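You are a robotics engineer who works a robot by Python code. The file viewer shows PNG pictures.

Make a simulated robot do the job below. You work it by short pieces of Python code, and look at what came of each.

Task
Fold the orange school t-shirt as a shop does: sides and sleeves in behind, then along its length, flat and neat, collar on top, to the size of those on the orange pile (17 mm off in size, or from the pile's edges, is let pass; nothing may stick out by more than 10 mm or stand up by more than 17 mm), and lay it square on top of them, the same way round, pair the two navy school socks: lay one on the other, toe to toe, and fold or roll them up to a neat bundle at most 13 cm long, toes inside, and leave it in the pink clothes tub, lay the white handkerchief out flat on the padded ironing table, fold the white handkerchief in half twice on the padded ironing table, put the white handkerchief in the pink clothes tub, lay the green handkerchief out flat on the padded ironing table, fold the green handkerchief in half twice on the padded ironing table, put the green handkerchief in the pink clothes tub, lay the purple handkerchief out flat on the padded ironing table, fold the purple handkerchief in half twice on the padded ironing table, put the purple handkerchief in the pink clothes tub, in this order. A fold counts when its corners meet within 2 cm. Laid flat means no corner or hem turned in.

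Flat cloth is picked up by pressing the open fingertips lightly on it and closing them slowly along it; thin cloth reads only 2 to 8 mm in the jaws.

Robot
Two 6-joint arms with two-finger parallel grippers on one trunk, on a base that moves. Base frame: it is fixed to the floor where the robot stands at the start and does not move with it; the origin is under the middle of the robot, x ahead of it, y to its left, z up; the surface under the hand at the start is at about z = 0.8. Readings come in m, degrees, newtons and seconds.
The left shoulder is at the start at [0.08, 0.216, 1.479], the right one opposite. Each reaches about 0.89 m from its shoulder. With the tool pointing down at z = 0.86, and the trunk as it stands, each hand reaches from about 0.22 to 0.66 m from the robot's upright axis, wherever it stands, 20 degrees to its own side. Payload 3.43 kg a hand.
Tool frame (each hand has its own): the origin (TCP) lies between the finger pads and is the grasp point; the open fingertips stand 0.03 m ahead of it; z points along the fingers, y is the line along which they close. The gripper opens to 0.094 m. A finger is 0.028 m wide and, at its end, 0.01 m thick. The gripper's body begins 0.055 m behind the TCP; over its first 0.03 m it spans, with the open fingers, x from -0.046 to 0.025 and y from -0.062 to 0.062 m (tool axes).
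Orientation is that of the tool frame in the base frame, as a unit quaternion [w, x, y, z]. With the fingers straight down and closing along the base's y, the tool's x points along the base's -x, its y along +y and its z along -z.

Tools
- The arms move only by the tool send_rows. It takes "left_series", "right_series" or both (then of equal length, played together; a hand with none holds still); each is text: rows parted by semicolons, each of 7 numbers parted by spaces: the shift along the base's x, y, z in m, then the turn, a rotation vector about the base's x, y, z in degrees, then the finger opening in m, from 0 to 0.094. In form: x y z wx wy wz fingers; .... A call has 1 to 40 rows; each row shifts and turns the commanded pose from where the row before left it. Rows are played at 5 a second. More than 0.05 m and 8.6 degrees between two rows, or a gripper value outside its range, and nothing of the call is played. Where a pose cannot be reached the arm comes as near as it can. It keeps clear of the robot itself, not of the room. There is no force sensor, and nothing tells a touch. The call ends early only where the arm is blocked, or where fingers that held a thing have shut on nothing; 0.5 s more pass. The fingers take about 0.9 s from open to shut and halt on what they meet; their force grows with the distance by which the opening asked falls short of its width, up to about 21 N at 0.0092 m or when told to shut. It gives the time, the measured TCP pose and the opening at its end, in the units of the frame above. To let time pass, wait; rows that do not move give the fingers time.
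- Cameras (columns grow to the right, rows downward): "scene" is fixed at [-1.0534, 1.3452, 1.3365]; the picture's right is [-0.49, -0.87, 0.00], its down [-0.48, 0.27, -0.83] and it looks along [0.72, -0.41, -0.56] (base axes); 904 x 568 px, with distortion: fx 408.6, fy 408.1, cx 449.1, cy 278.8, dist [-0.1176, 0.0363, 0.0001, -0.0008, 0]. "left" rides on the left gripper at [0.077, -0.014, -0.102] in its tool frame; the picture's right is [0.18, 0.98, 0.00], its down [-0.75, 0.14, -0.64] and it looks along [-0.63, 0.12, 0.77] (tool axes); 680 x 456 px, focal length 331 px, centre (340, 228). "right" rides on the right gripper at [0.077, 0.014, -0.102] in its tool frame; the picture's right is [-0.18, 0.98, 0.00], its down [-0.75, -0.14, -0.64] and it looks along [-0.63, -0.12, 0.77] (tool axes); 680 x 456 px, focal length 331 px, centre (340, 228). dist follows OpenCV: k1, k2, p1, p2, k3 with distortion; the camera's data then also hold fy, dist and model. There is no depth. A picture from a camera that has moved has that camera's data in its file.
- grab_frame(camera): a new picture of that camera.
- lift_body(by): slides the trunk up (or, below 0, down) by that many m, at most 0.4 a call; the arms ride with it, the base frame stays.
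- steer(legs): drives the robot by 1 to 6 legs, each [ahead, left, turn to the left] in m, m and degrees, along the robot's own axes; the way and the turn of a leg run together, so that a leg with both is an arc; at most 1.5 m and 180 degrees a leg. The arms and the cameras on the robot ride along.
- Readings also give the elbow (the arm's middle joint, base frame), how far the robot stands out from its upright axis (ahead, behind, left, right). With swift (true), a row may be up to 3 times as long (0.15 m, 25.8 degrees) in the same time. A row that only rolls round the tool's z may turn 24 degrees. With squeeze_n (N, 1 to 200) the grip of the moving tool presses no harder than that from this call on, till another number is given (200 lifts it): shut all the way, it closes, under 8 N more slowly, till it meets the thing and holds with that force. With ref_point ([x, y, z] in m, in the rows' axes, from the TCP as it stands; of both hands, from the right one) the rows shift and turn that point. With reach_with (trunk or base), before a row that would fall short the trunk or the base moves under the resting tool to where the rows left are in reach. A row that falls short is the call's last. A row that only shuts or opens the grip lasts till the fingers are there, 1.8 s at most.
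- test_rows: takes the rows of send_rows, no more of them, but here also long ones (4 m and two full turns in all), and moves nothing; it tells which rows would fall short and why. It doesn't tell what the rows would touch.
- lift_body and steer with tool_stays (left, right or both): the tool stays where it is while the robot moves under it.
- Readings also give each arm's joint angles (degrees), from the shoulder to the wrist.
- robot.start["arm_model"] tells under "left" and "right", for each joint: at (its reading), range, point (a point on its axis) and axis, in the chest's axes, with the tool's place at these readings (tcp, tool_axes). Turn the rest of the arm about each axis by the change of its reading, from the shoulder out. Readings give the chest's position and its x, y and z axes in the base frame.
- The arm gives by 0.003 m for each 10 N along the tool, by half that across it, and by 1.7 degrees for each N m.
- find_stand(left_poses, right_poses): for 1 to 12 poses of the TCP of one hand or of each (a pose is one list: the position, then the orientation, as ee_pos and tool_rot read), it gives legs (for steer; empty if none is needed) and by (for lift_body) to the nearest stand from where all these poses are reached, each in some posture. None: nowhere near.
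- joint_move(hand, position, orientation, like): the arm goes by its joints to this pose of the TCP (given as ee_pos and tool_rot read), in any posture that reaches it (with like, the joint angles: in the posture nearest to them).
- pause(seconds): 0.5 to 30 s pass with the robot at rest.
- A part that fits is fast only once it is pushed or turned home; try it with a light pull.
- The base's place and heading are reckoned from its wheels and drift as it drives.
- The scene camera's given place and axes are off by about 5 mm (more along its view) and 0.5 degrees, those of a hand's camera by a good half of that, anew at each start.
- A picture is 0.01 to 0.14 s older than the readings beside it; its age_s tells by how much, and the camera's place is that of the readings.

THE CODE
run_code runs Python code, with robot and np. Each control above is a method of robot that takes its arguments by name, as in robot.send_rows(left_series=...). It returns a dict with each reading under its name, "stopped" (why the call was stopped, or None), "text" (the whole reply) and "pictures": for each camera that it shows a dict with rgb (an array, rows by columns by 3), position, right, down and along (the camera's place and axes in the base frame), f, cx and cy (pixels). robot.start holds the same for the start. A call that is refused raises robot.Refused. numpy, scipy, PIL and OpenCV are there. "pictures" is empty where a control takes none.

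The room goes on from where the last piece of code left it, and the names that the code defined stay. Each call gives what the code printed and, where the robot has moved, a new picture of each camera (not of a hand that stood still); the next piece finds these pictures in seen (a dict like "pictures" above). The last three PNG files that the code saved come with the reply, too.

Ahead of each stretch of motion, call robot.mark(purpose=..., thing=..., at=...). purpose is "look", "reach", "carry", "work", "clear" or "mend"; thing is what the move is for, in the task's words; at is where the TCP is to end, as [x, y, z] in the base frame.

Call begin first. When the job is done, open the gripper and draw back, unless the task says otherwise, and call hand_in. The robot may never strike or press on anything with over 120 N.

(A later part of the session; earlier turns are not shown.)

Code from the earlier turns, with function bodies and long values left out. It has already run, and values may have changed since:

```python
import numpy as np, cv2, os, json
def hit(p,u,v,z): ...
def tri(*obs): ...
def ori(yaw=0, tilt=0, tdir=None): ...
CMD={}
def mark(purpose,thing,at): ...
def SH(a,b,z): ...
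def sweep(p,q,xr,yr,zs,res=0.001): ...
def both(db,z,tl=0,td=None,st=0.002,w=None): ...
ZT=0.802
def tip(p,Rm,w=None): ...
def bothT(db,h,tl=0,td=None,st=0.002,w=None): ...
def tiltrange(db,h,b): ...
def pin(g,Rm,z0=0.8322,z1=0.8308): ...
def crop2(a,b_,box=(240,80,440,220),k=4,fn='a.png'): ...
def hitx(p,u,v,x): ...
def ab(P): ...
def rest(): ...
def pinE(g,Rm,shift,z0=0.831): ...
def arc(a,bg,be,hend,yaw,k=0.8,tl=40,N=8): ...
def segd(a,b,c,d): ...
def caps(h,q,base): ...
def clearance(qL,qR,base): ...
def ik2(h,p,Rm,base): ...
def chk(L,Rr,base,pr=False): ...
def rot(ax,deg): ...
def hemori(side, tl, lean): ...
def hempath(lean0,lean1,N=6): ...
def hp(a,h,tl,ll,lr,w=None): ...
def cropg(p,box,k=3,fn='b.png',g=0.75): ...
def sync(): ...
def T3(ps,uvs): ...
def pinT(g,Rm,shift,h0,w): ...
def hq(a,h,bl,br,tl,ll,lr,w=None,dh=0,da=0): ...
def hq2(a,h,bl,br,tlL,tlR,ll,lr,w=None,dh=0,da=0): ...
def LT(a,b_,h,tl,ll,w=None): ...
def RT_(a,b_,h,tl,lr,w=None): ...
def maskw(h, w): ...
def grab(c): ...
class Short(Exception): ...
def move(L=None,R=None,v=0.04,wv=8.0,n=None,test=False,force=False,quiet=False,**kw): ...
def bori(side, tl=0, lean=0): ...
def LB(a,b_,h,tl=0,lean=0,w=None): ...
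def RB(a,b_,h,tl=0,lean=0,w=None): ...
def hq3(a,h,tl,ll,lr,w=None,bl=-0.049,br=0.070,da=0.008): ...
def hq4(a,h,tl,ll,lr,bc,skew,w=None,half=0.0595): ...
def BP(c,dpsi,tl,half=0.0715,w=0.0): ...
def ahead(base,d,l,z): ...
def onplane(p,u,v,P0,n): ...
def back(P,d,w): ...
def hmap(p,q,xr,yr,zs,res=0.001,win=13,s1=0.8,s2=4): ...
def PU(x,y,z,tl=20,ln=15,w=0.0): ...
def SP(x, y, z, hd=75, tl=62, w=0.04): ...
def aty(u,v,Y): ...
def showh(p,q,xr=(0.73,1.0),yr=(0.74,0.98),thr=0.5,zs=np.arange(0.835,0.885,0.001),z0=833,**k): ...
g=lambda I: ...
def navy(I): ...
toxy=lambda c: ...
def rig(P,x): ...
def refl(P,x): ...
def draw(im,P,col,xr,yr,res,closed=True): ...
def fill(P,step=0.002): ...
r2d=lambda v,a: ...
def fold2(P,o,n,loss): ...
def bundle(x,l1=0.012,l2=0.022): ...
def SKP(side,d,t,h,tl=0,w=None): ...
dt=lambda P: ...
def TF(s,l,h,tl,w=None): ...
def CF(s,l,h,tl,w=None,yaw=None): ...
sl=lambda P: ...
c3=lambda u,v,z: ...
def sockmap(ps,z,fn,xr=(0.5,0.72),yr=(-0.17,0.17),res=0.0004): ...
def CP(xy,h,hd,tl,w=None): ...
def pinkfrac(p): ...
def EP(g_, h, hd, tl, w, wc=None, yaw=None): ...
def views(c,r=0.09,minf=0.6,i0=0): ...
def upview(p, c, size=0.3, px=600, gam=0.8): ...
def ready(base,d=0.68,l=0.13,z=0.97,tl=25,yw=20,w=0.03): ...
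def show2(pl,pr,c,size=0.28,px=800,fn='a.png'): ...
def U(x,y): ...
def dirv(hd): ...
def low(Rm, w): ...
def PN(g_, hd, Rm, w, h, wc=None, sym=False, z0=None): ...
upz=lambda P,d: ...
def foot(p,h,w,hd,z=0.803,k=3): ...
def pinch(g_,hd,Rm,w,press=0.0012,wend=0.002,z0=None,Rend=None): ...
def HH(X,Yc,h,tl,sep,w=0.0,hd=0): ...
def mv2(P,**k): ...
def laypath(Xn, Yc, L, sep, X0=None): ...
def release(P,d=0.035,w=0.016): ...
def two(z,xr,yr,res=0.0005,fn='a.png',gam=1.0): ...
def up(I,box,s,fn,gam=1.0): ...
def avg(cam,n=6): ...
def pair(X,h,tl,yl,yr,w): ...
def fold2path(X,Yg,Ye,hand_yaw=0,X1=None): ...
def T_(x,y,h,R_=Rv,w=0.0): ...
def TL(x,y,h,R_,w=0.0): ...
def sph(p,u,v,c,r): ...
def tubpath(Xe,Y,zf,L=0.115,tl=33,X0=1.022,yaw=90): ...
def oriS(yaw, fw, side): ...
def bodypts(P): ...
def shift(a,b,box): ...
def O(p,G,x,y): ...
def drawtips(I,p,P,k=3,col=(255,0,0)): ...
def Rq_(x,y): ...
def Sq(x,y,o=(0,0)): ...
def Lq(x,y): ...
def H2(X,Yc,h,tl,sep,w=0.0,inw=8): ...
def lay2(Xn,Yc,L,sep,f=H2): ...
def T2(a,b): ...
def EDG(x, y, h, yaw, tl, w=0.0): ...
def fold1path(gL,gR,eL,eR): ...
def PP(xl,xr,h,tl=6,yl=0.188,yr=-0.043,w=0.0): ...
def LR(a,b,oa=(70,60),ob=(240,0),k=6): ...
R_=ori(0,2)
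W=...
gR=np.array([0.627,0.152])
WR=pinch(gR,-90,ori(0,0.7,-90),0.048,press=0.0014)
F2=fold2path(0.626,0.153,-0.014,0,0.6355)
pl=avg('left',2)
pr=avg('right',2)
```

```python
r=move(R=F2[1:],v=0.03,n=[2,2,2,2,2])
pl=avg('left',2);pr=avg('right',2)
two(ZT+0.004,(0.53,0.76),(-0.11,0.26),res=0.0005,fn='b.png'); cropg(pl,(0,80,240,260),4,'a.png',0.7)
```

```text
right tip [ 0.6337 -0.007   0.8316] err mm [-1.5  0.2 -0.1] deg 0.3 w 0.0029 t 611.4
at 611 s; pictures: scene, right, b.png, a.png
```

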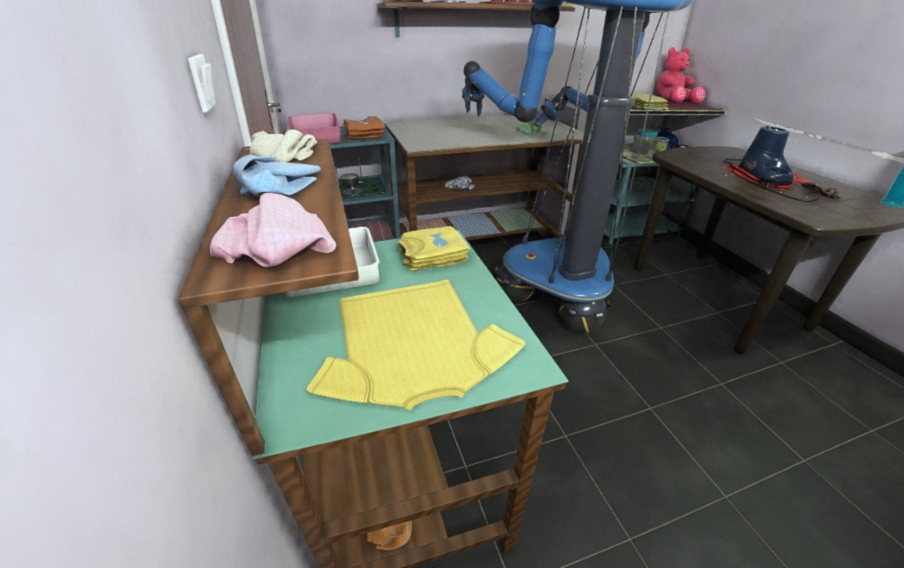

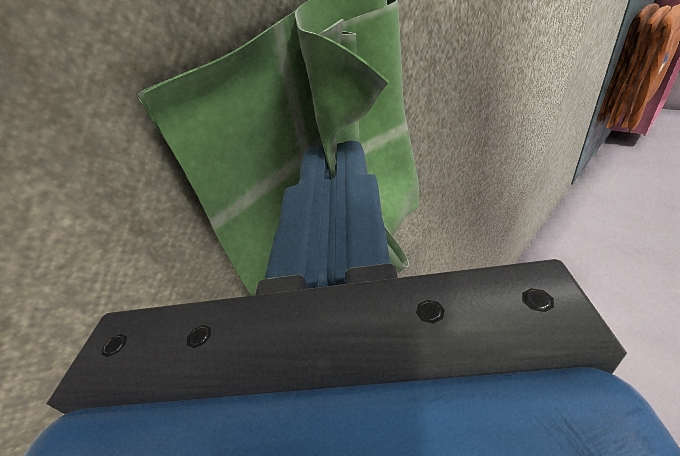

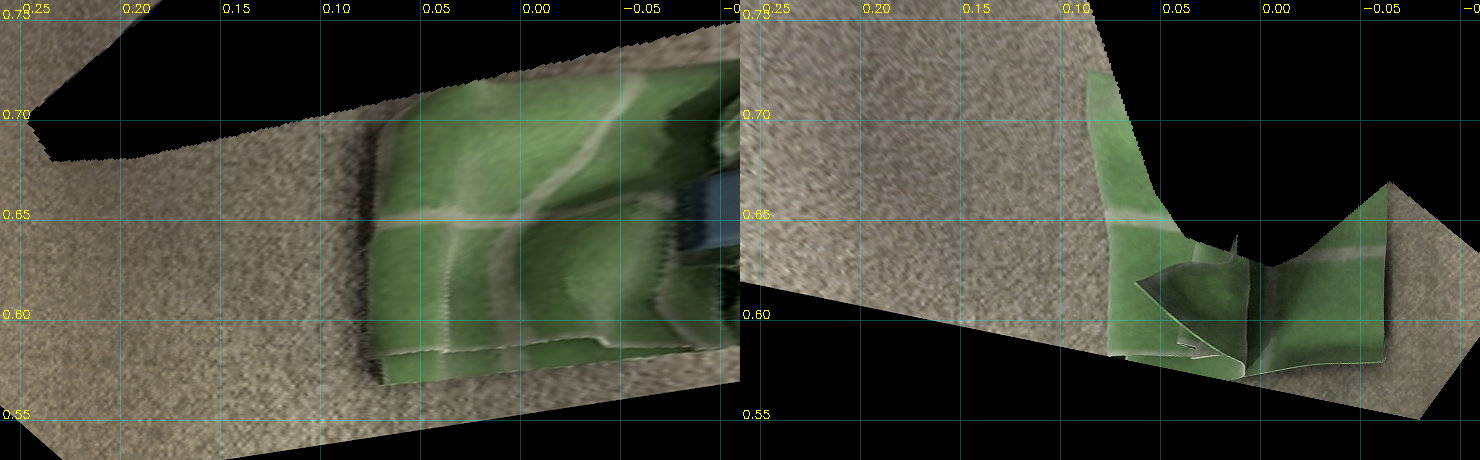

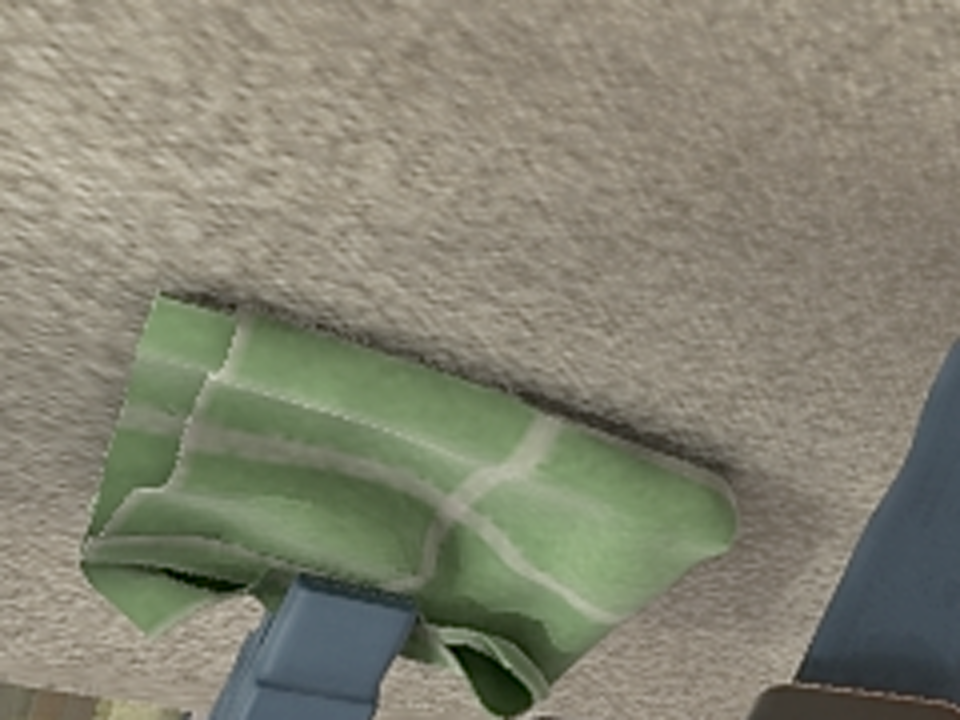

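```python
Pf=tip((0.635,-0.018,ZT+0.018),ori(0,50,90),0.0)
W=[Pf,back(Pf,0.003,0.018),back(Pf,0.04,0.022),tip((0.635,-0.045,ZT+0.085),ori(0,30,80),0.012),tip((0.625,0.0,ZT+0.085),ori(0,14,45),0.0)]
PLw=tip((0.62,0.20,0.92),ori(-55,28,-40),0.05)
print(chk([PLw],[W[-1]],(0.179,0.012,0,1.35),True))
r=move(R=W,L=[CMD['left']]*3+[tip((0.63,0.27,0.92),ori(-52,28,-35),0.05),PLw],n=[3,2,3,3,2])
pl=avg('left',3);pr=avg('right',3)
two(ZT+0.006,(0.53,0.76),(-0.11,0.13),res=0.0004,fn='b.png'); show2(pl,pr,(0.64,-0.02,0.81),0.2,700)
```

```text
[   9.   -7.    0.  130.   21. -103.  -55.] [ -27.    5.    0.  114.    5. -106.   28.] (0, 0, 116)
[(0, 0, 116)]
left tip [0.6181 0.2001 0.9186] err mm [-2.   0.1 -1.4] deg 0.3 w 0.0502 t 614.7
right tip [0.6241 0.0005 0.8868] err mm [-1.   0.5 -0.2] deg 0.4 w 0.0000 t 614.7
at 615 s; pictures: scene, right, left, b.png, a.png
```

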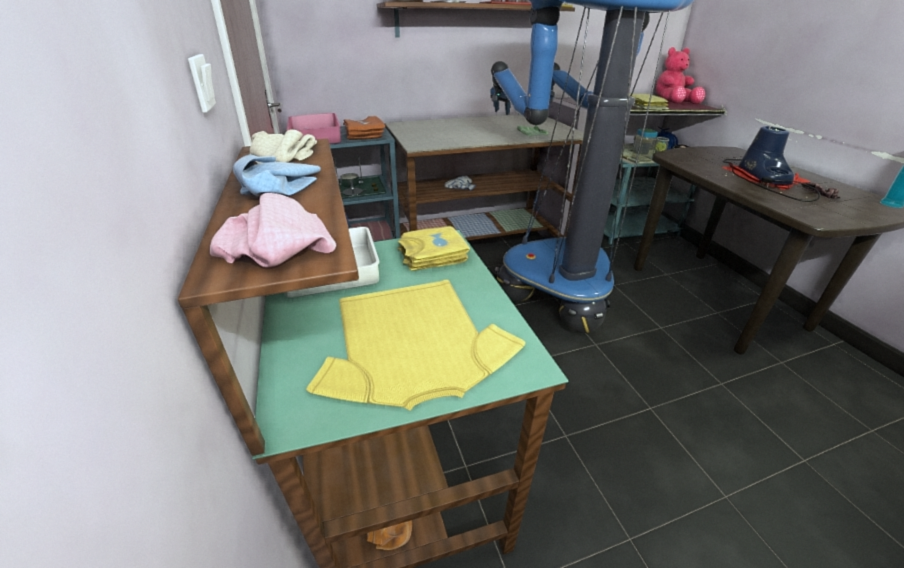

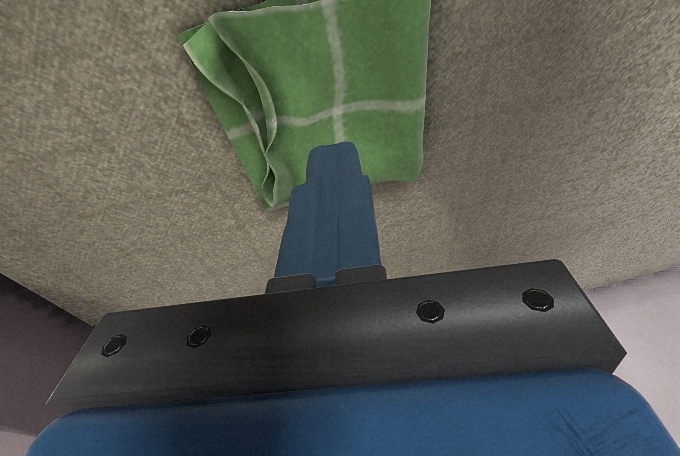

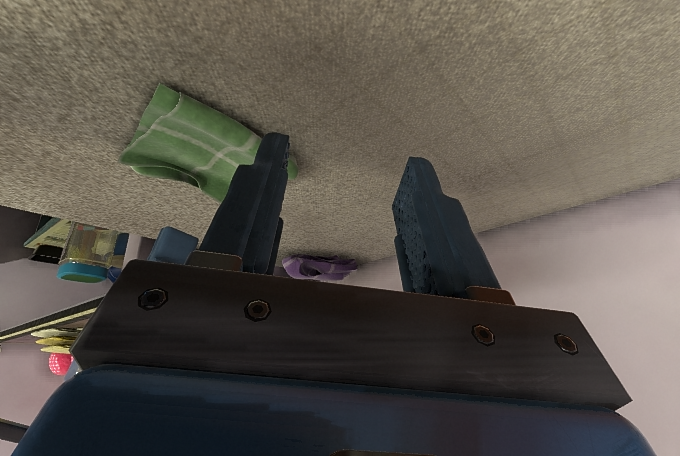

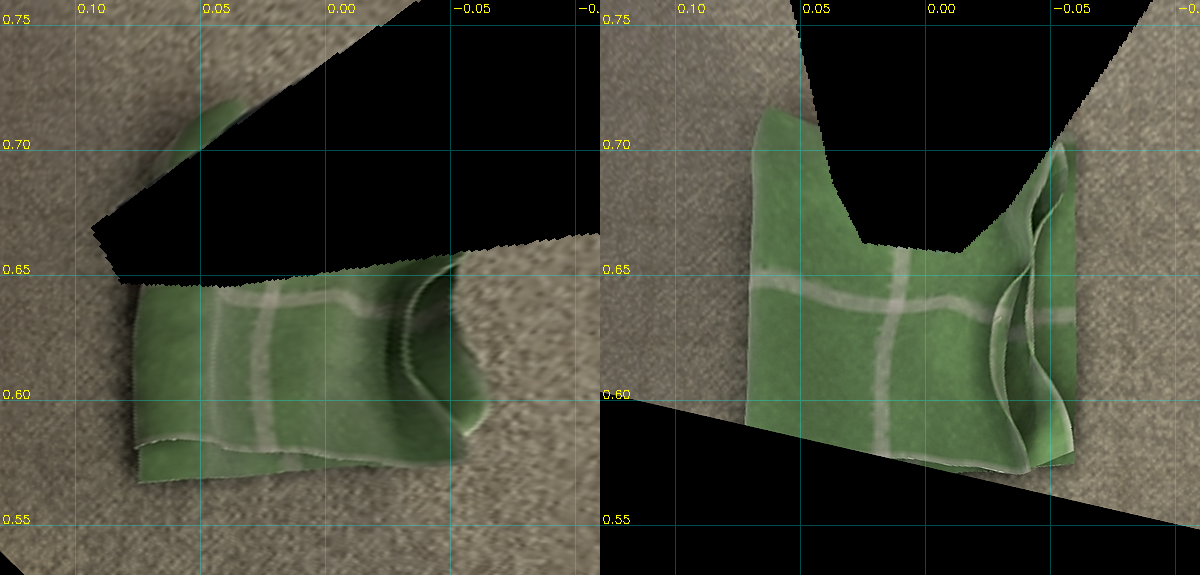

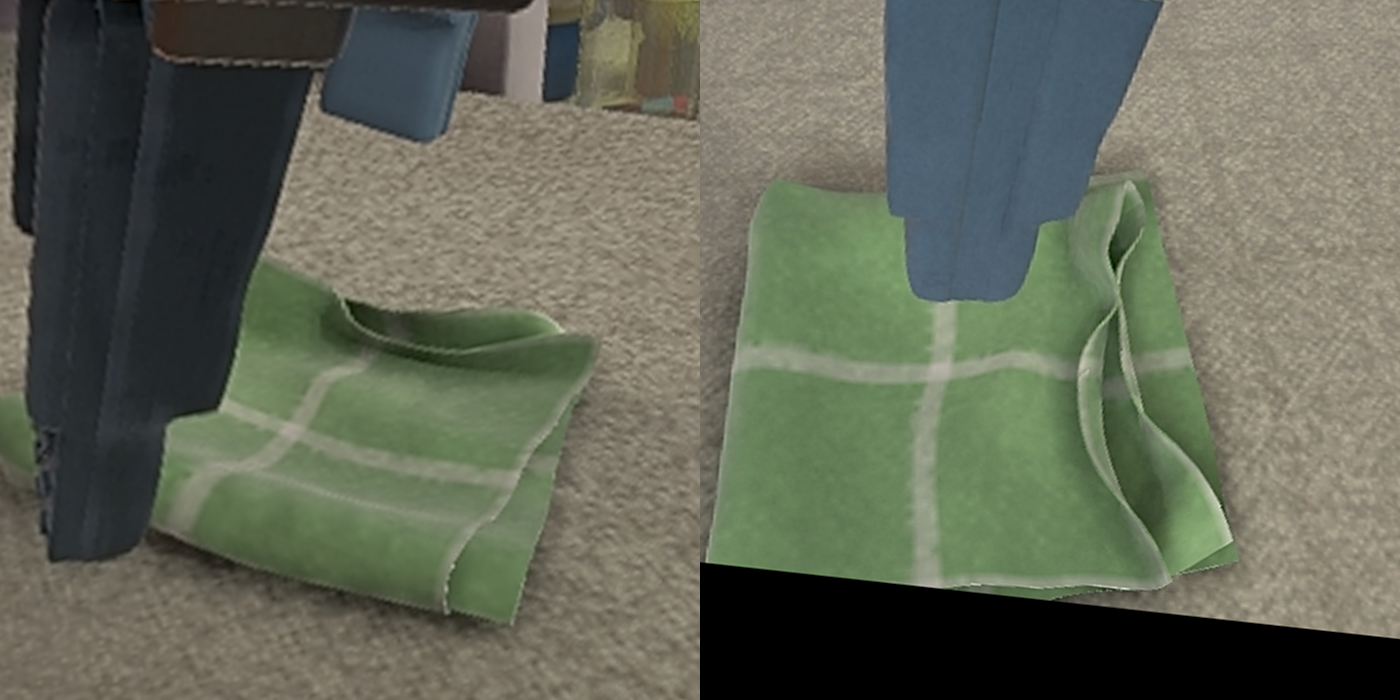

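```python
R_=ori(0,3,30)
def stroke(X,y0,y1,h0=0.010,h1=0.004,hp=0.0018,up=0.028,X1=None):
    X1=X if X1 is None else X1
    return [T_(X,y0+0.004,up,R_),T_(X,y0,h0,R_),T_(X1,y1+0.002,h1,R_),T_(X1,y1,hp,R_),T_(X1,y1+0.002,up,R_)]
W=stroke(0.682,-0.022,-0.049,0.014,0.006,0.002)+stroke(0.630,-0.010,-0.048,0.010,0.004)+stroke(0.589,-0.018,-0.050,0.006,0.0028,0.0015)+[tip((0.612,-0.01,ZT+0.075),ori(0,14,30),0.0)]
n=[2,1,3,1,1, 2,1,4,1,1, 2,1,3,1,1, 2]
mark('work','green handkerchief',(0.59,-0.05,0.83))
r=move(R=W,n=n)
pl=avg('left',3);pr=avg('right',3)
two(ZT+0.006,(0.53,0.76),(-0.11,0.13),res=0.0004,fn='b.png'); show2(pl,pr,(0.63,-0.02,0.81),0.2,700)
```

```text
right tip [ 0.6112 -0.0095  0.8774] err mm [-0.9  0.4  0.4] deg 0.3 w 0.0000 t 620.8
at 621 s; pictures: scene, right, b.png, a.png
```

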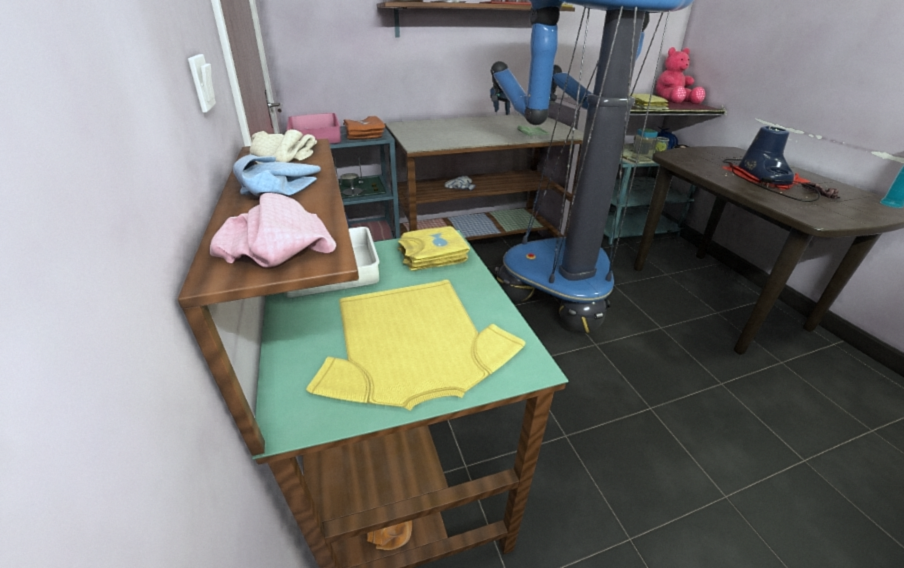

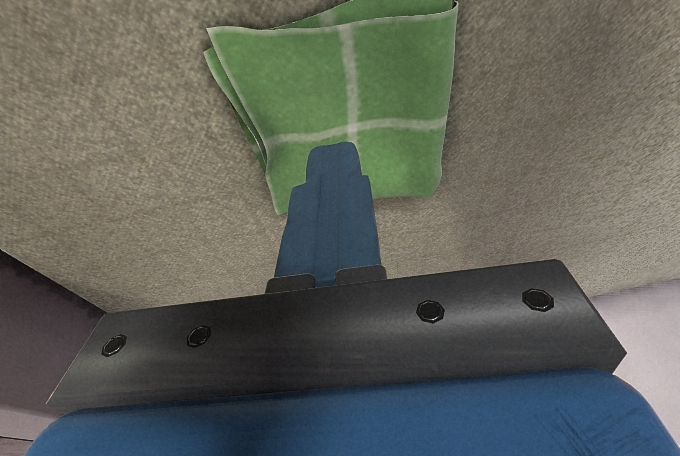

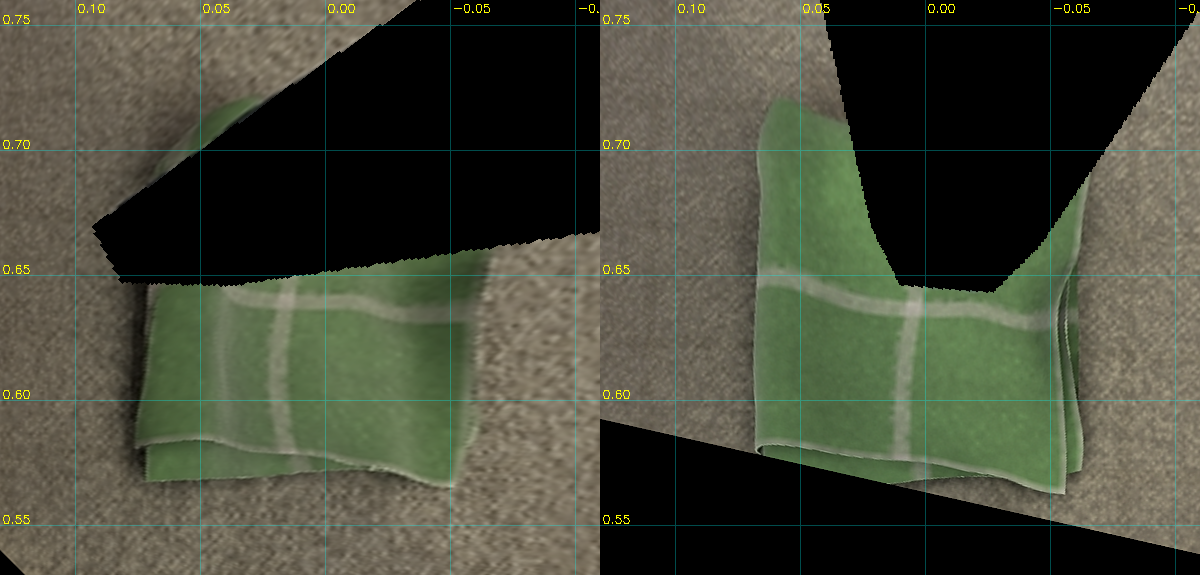

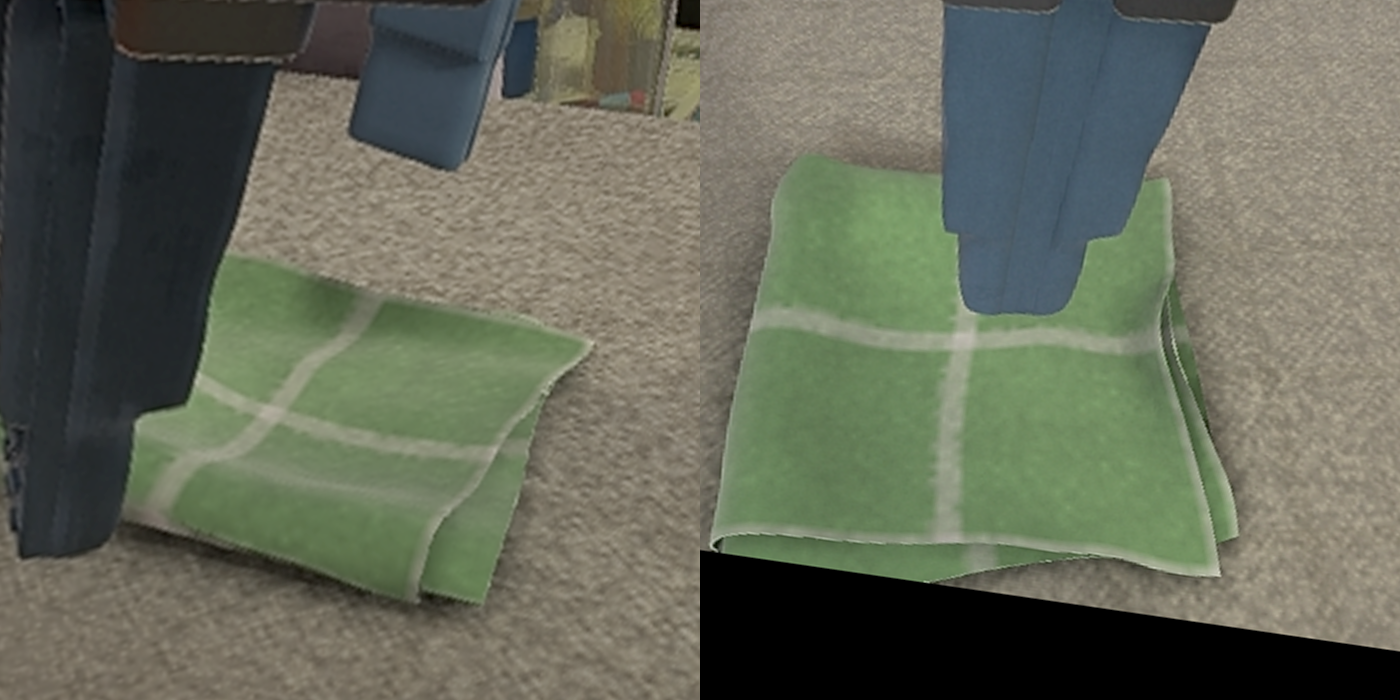

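```python
_,GL,_,GR,_=UV
print('top corner',tri(O(pl,GL,591,343),O(pr,GR,519,575)))
print('stripe end',tri(O(pl,GL,372,297),O(pr,GR,458,342)))
print('cross',tri(O(pl,GL,272,413),O(pr,GR,258,341)))
print('near stripe end',tri(O(pl,GL,493,453),O(pr,GR,246,540)))
for z in (0.802,0.806,0.81,0.814): print(z,hit(*O(pr,GR,519,575),z).round(4),hit(*O(pr,GR,537,536),z).round(4),hit(*O(pr,GR,468,181),z).round(4))
pr=avg('right',8); cropg(pr,(185,10,285,110),9,'a.png',0.7)
```

```text
top corner (array([ 0.5654, -0.0568,  0.8039]), [array([-1.5, -0.9]), array([1.2, 3.4])])
stripe end (array([ 0.6324, -0.0517,  0.8097]), [array([-1.1, -1.2]), array([0.7, 2.8])])
cross (array([0.6424, 0.0069, 0.8013]), [array([-0.7, -0.8]), array([0.3, 1.6])])
near stripe end (array([0.5791, 0.0103, 0.8046]), [array([-1.2, -0.9]), array([0.4, 2.5])])
0.802 [ 0.5645 -0.0571  0.802 ] [ 0.574  -0.0637  0.802 ] [ 0.7035 -0.0677  0.802 ]
0.806 [ 0.5633 -0.0561  0.806 ] [ 0.5726 -0.0626  0.806 ] [ 0.6993 -0.0665  0.806 ]
0.81 [ 0.5621 -0.0551  0.81  ] [ 0.5712 -0.0614  0.81  ] [ 0.6952 -0.0652  0.81  ]
0.814 [ 0.5609 -0.0541  0.814 ] [ 0.5698 -0.0603  0.814 ] [ 0.691 -0.064  0.814]
at 621 s; pictures: a.png
```

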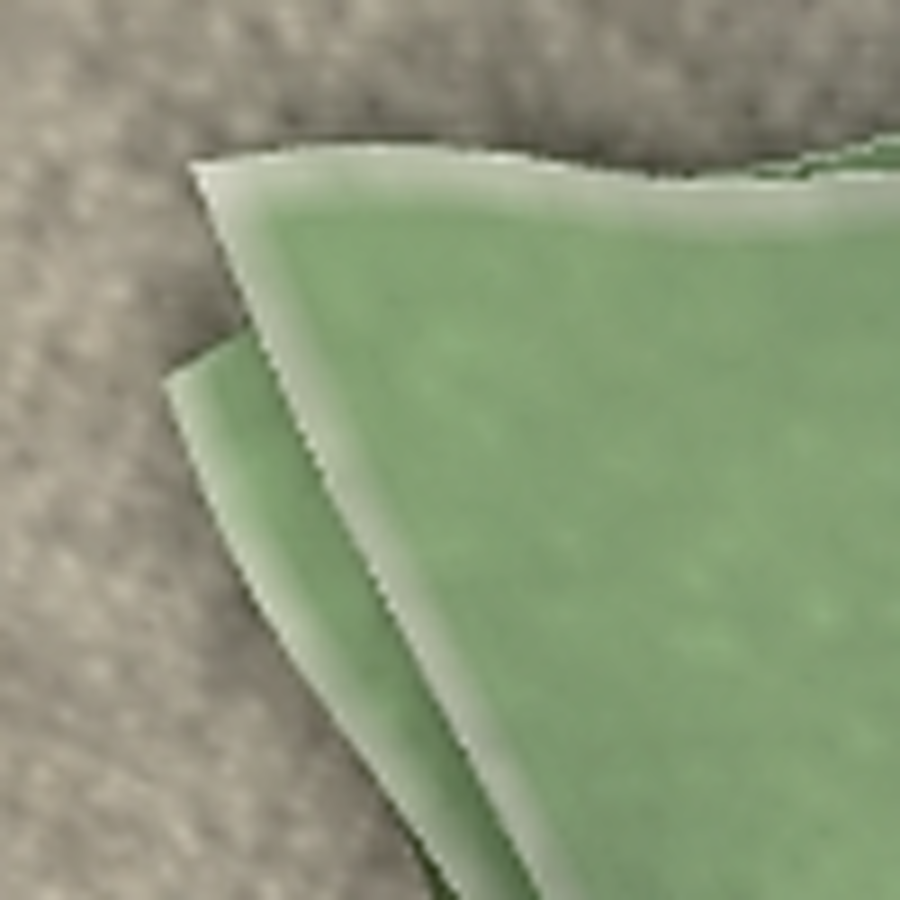

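```python
R_=ori(0,2,0)
W=[T_(0.583,-0.043,0.014,R_),T_(0.583,-0.043,0.0020,R_),T_(0.593,-0.046,0.0020,R_),T_(0.593,-0.046,0.016,R_),tip((0.612,-0.03,ZT+0.075),ori(0,14,30),0.0)]
r=move(R=W,n=[2,2,3,1,2])
pl=avg('left',3);pr=avg('right',4)
two(ZT+0.006,(0.53,0.76),(-0.11,0.13),res=0.0004,fn='b.png'); show2(pl,pr,(0.63,-0.02,0.81),0.2,700)
```

```text
right tip [ 0.6104 -0.0296  0.877 ] err mm [-1.8  0.4 -0. ] deg 0.4 w 0.0000 t 623.3
at 623 s; pictures: scene, right, b.png, a.png
```

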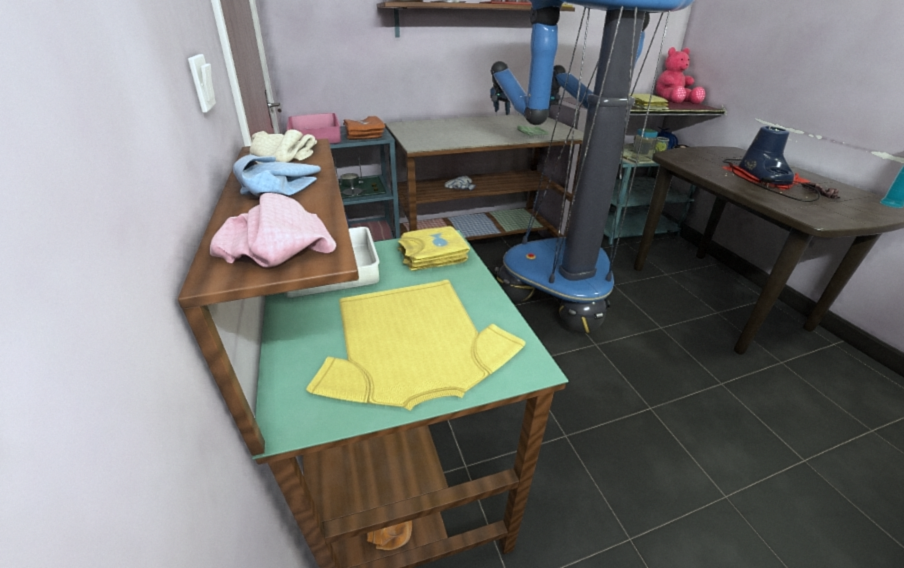

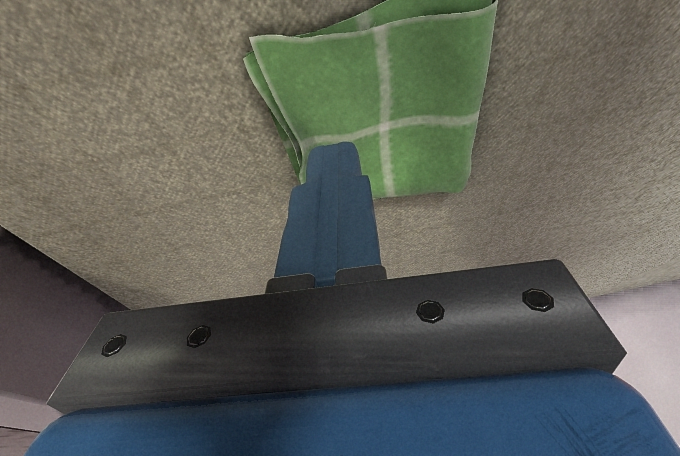

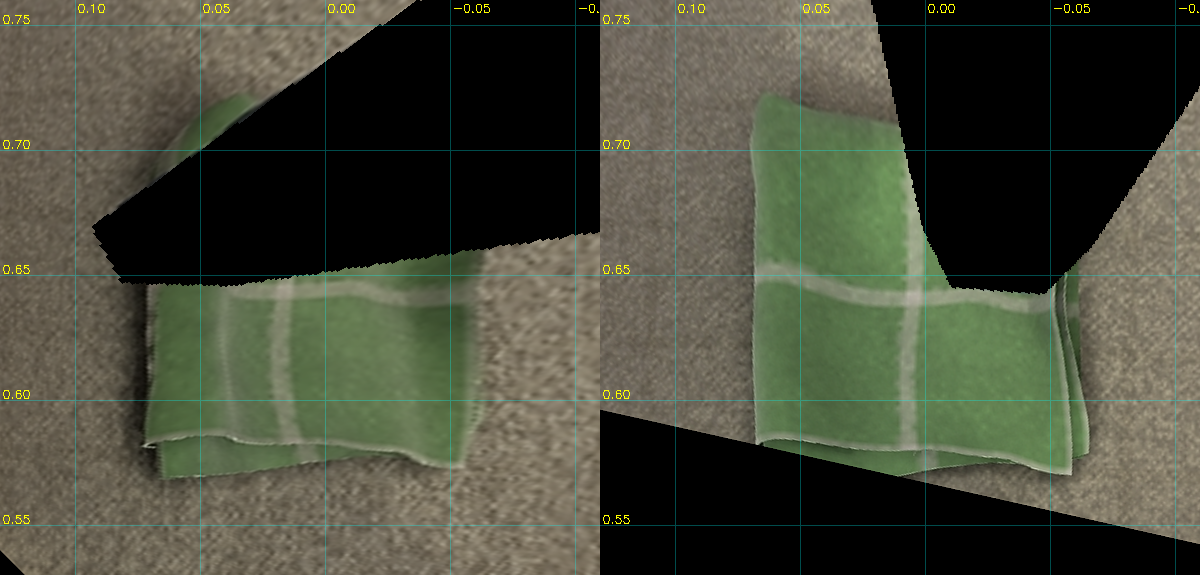

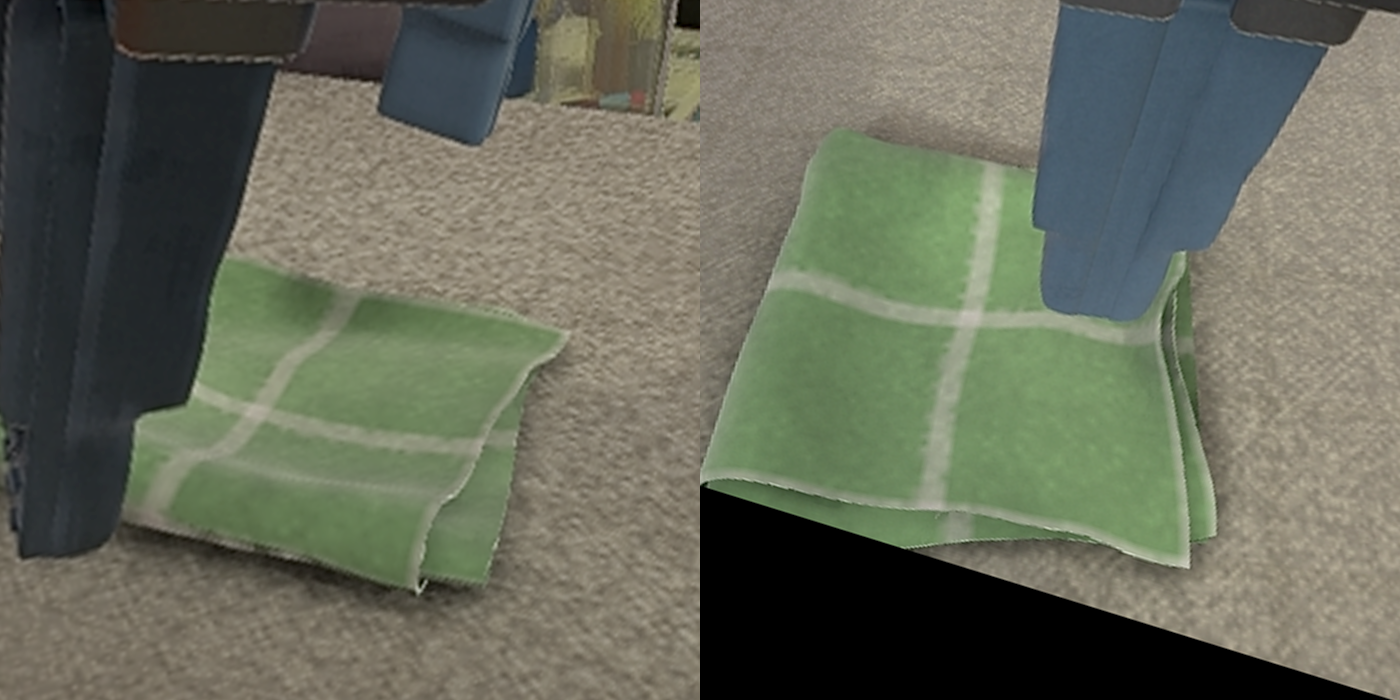

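```python
robot.pause(seconds=0.5)
PRo=tip((0.66,-0.19,0.99),ori(20,30,10),0.03)
PLa=tip((0.630,0.066,ZT+0.05),ori(0,6,-30),0.046)
print(chk([PLa],[PRo],(0.179,0.012,0,1.35),True))
mark('reach','green handkerchief',(0.628,0.065,0.83))
r=move(L=[tip((0.625,0.14,0.895),ori(-28,18,-35),0.048),PLa],R=[tip((0.635,-0.13,0.95),ori(10,24,15),0.015),PRo])
pl=avg('left',3);pr=avg('right',3)
two(ZT+0.006,(0.53,0.76),(-0.11,0.13),res=0.0004,fn='b.png'); show2(pl,pr,(0.63,-0.01,0.81),0.2,700)
```

```text
[ -23.    6.    0.  107.    1. -107.   23.] [   1.    1.    0.  136.    6. -107.  -18.] (0, 0, 154)
[(0, 0, 154)]
left tip [0.6289 0.0661 0.8516] err mm [-1.1  0.3 -0.4] deg 0.2 w 0.0474 t 625.9
right tip [ 0.6591 -0.1896  0.9902] err mm [-0.9  0.5  0.2] deg 0.1 w 0.0301 t 625.9
at 626 s; pictures: scene, right, left, b.png, a.png
```

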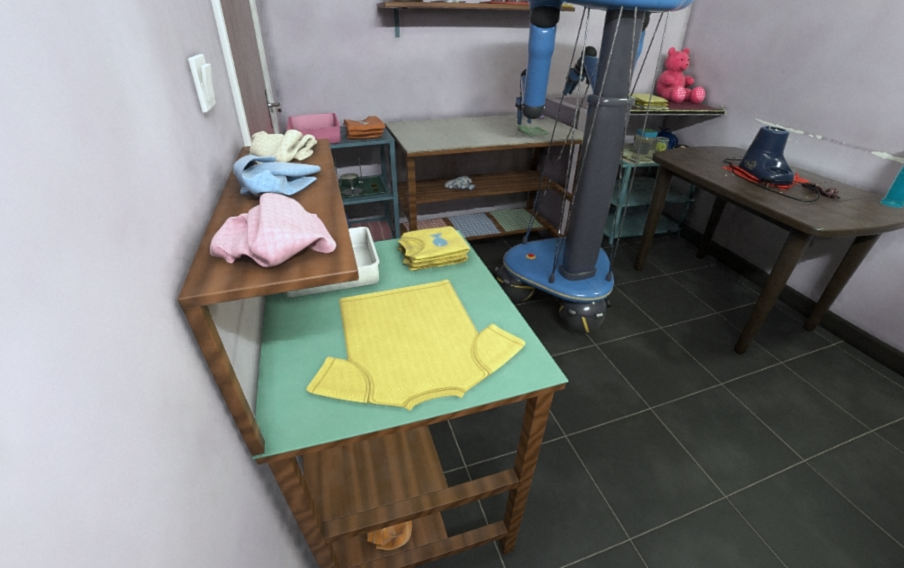

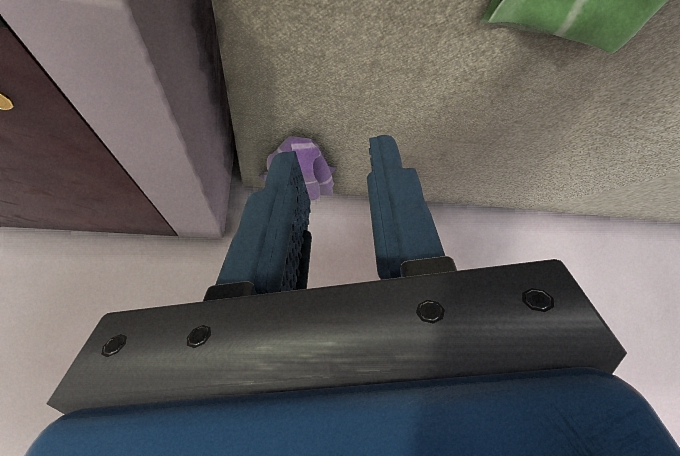

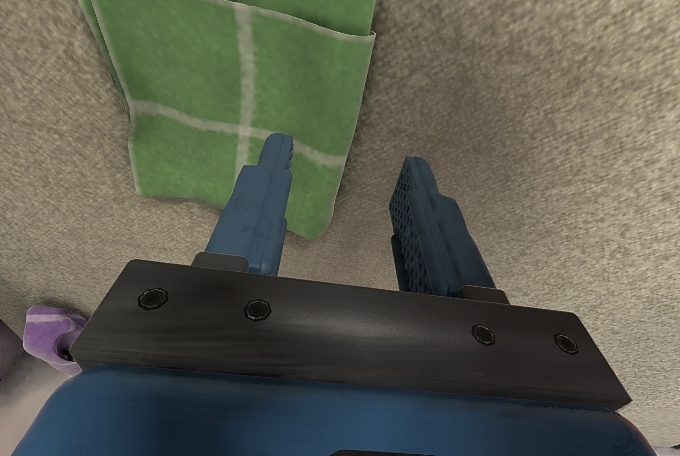

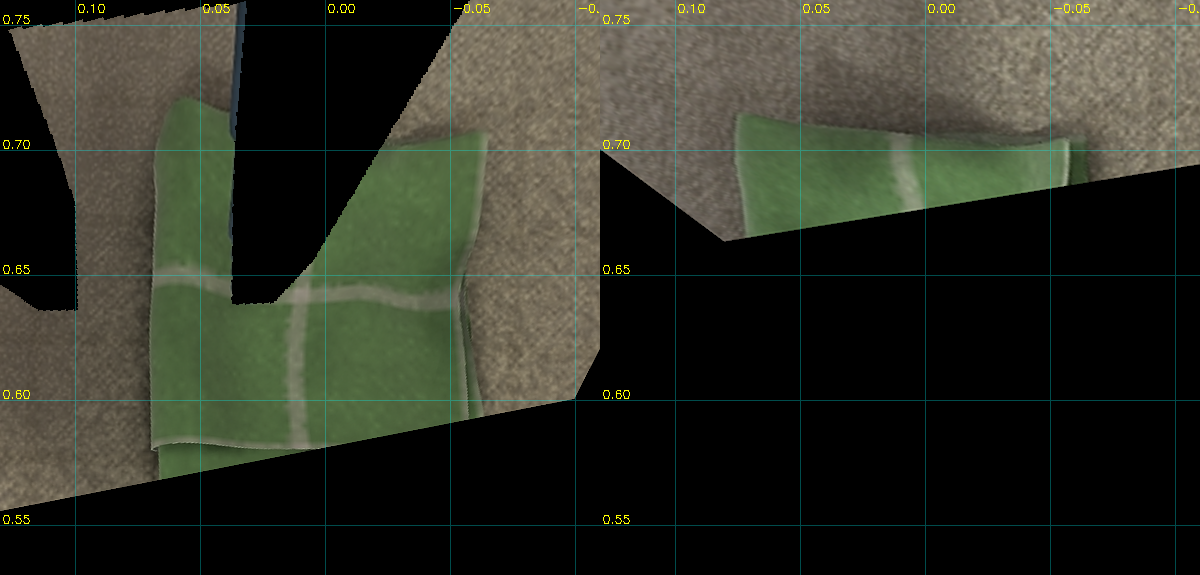

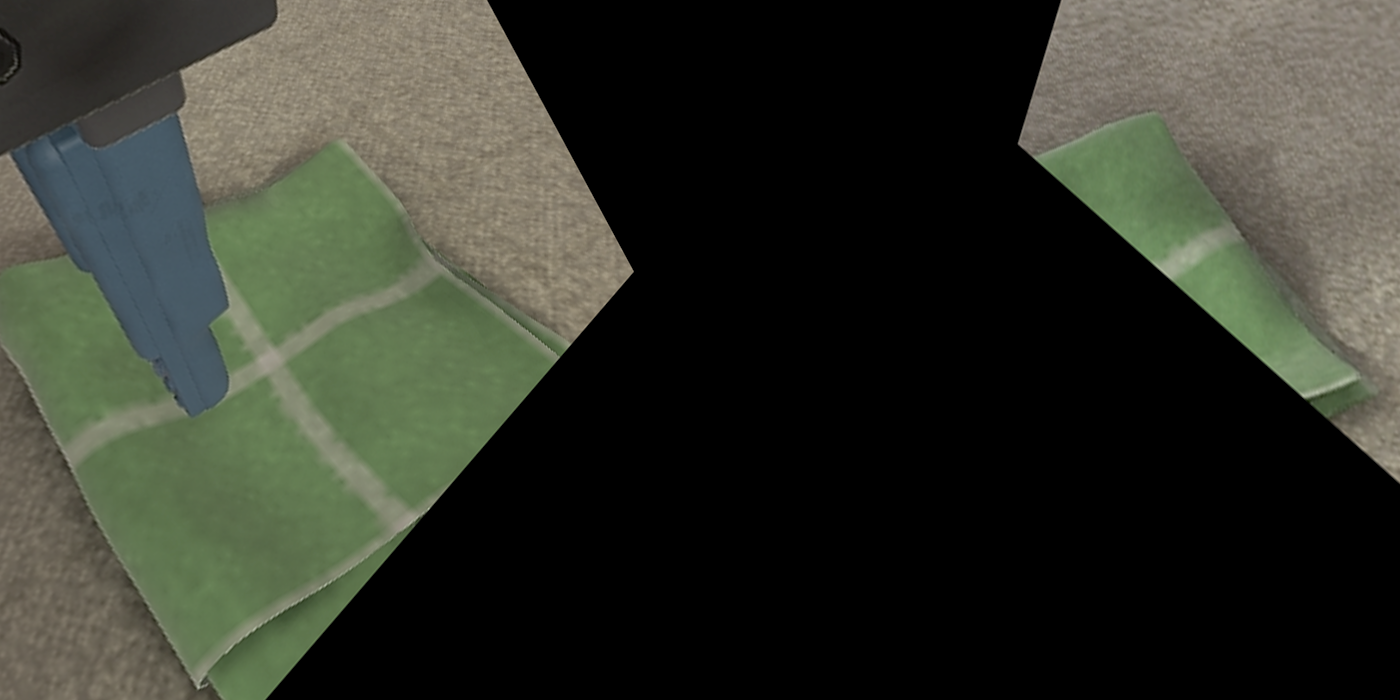

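```python
gL=np.array([0.630,0.041])
WL=pinch(gL,-90,ori(0,2.5,-90),0.040,press=0.0012,Rend=ori(0,2.5,-90))
r=move(L=WL,n=[2,2,8,1])
pl=avg('left',2); cropg(pl,(100,0,460,260),3,'a.png')
```

```text
left tip [0.629  0.0436 0.8025] err mm [-1.1  1.6  1.4] deg 0.3 w 0.0029 t 628.9
at 629 s; pictures: scene, left, a.png
```

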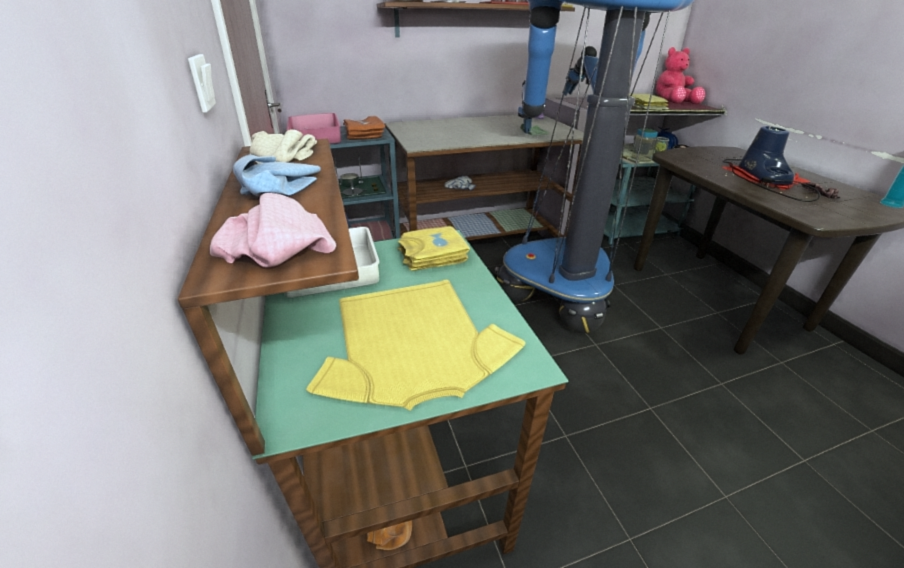

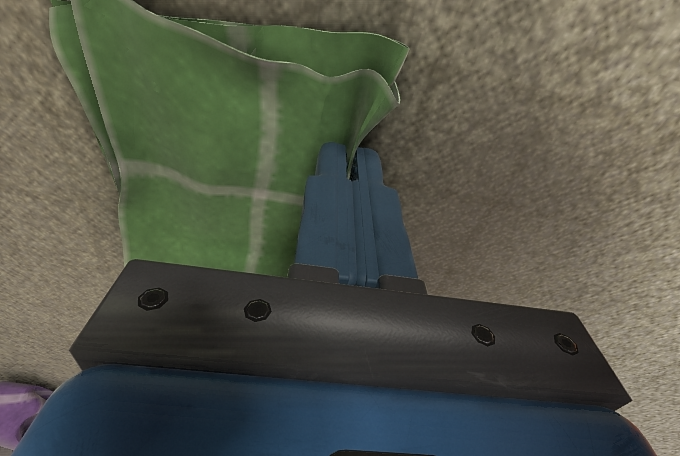

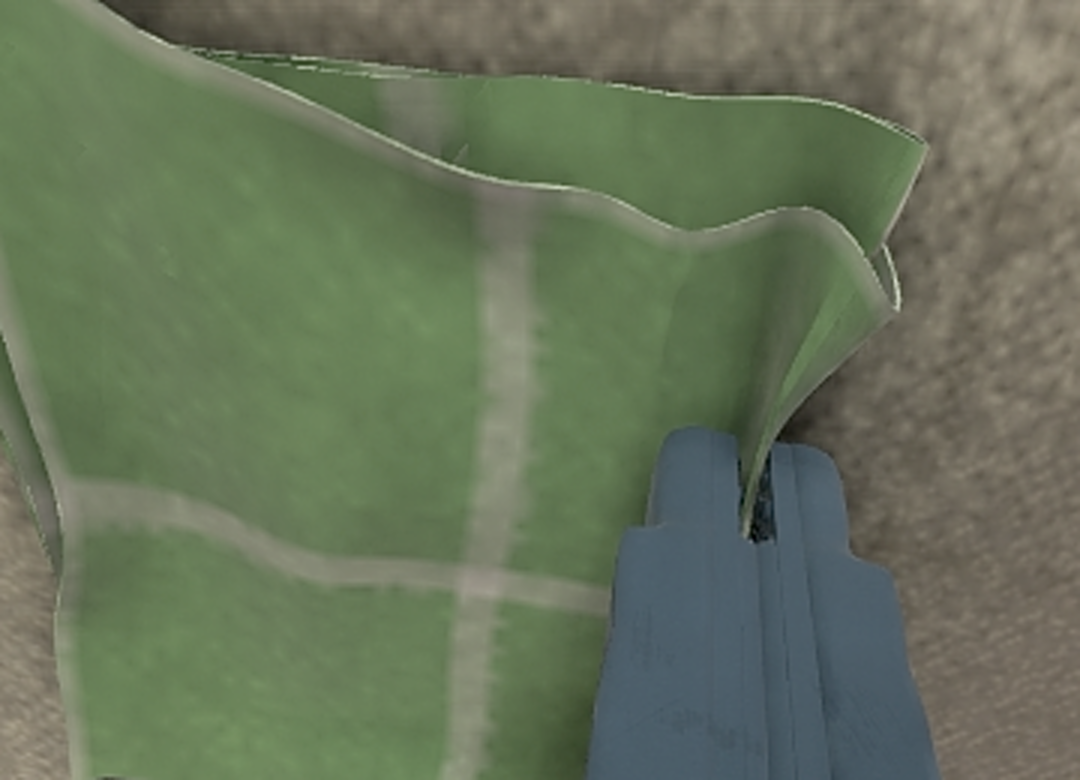

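```python
mark('carry','green handkerchief',(0.9,1.1,0.86))
W=[T_(0.632,0.038,0.03,ori(0,4,-60)),T_(0.640,0.022,0.08,ori(0,9,-10)),T_(0.660,0.015,0.135,ori(8,18,0)),T_(0.70,0.04,0.20,ori(25,28,0))]
print(chk(W,[CMD['right']]*4,(0.179,0.012,0,1.35),True))
r=move(L=W,v=0.025)
pl=avg('left',1);pr=avg('right',1); ps=avg('scene',2); cropg(ps,(490,60,590,150),8,'a.png',0.9)
```

```text
[ -26.    9.    0.  100.    2. -106.   26.] [   1.    1.    0.  136.    6. -107.  -18.] (0, 0, 130)
[ -30.   10.    0.  107.   -3. -109.   29.] [   1.    1.    0.  136.    6. -107.  -18.] (0, 0, 100)
[ -33.   12.    0.  114.  -10. -110.   36.] [   1.    1.    0.  136.    6. -107.  -18.] (0, 0, 72)
[ -30.   15.    0.  120.  -14. -110.   47.] [   1.    1.    0.  136.    6. -107.  -18.] (0, 0, 106)
[(0, 0, 130), (0, 0, 100), (0, 0, 72), (0, 0, 106)]
left tip [0.6992 0.0404 1.0022] err mm [-0.9  0.4  0.1] deg 0.5 w 0.0029 t 631.7
at 632 s; pictures: scene, left, a.png
```

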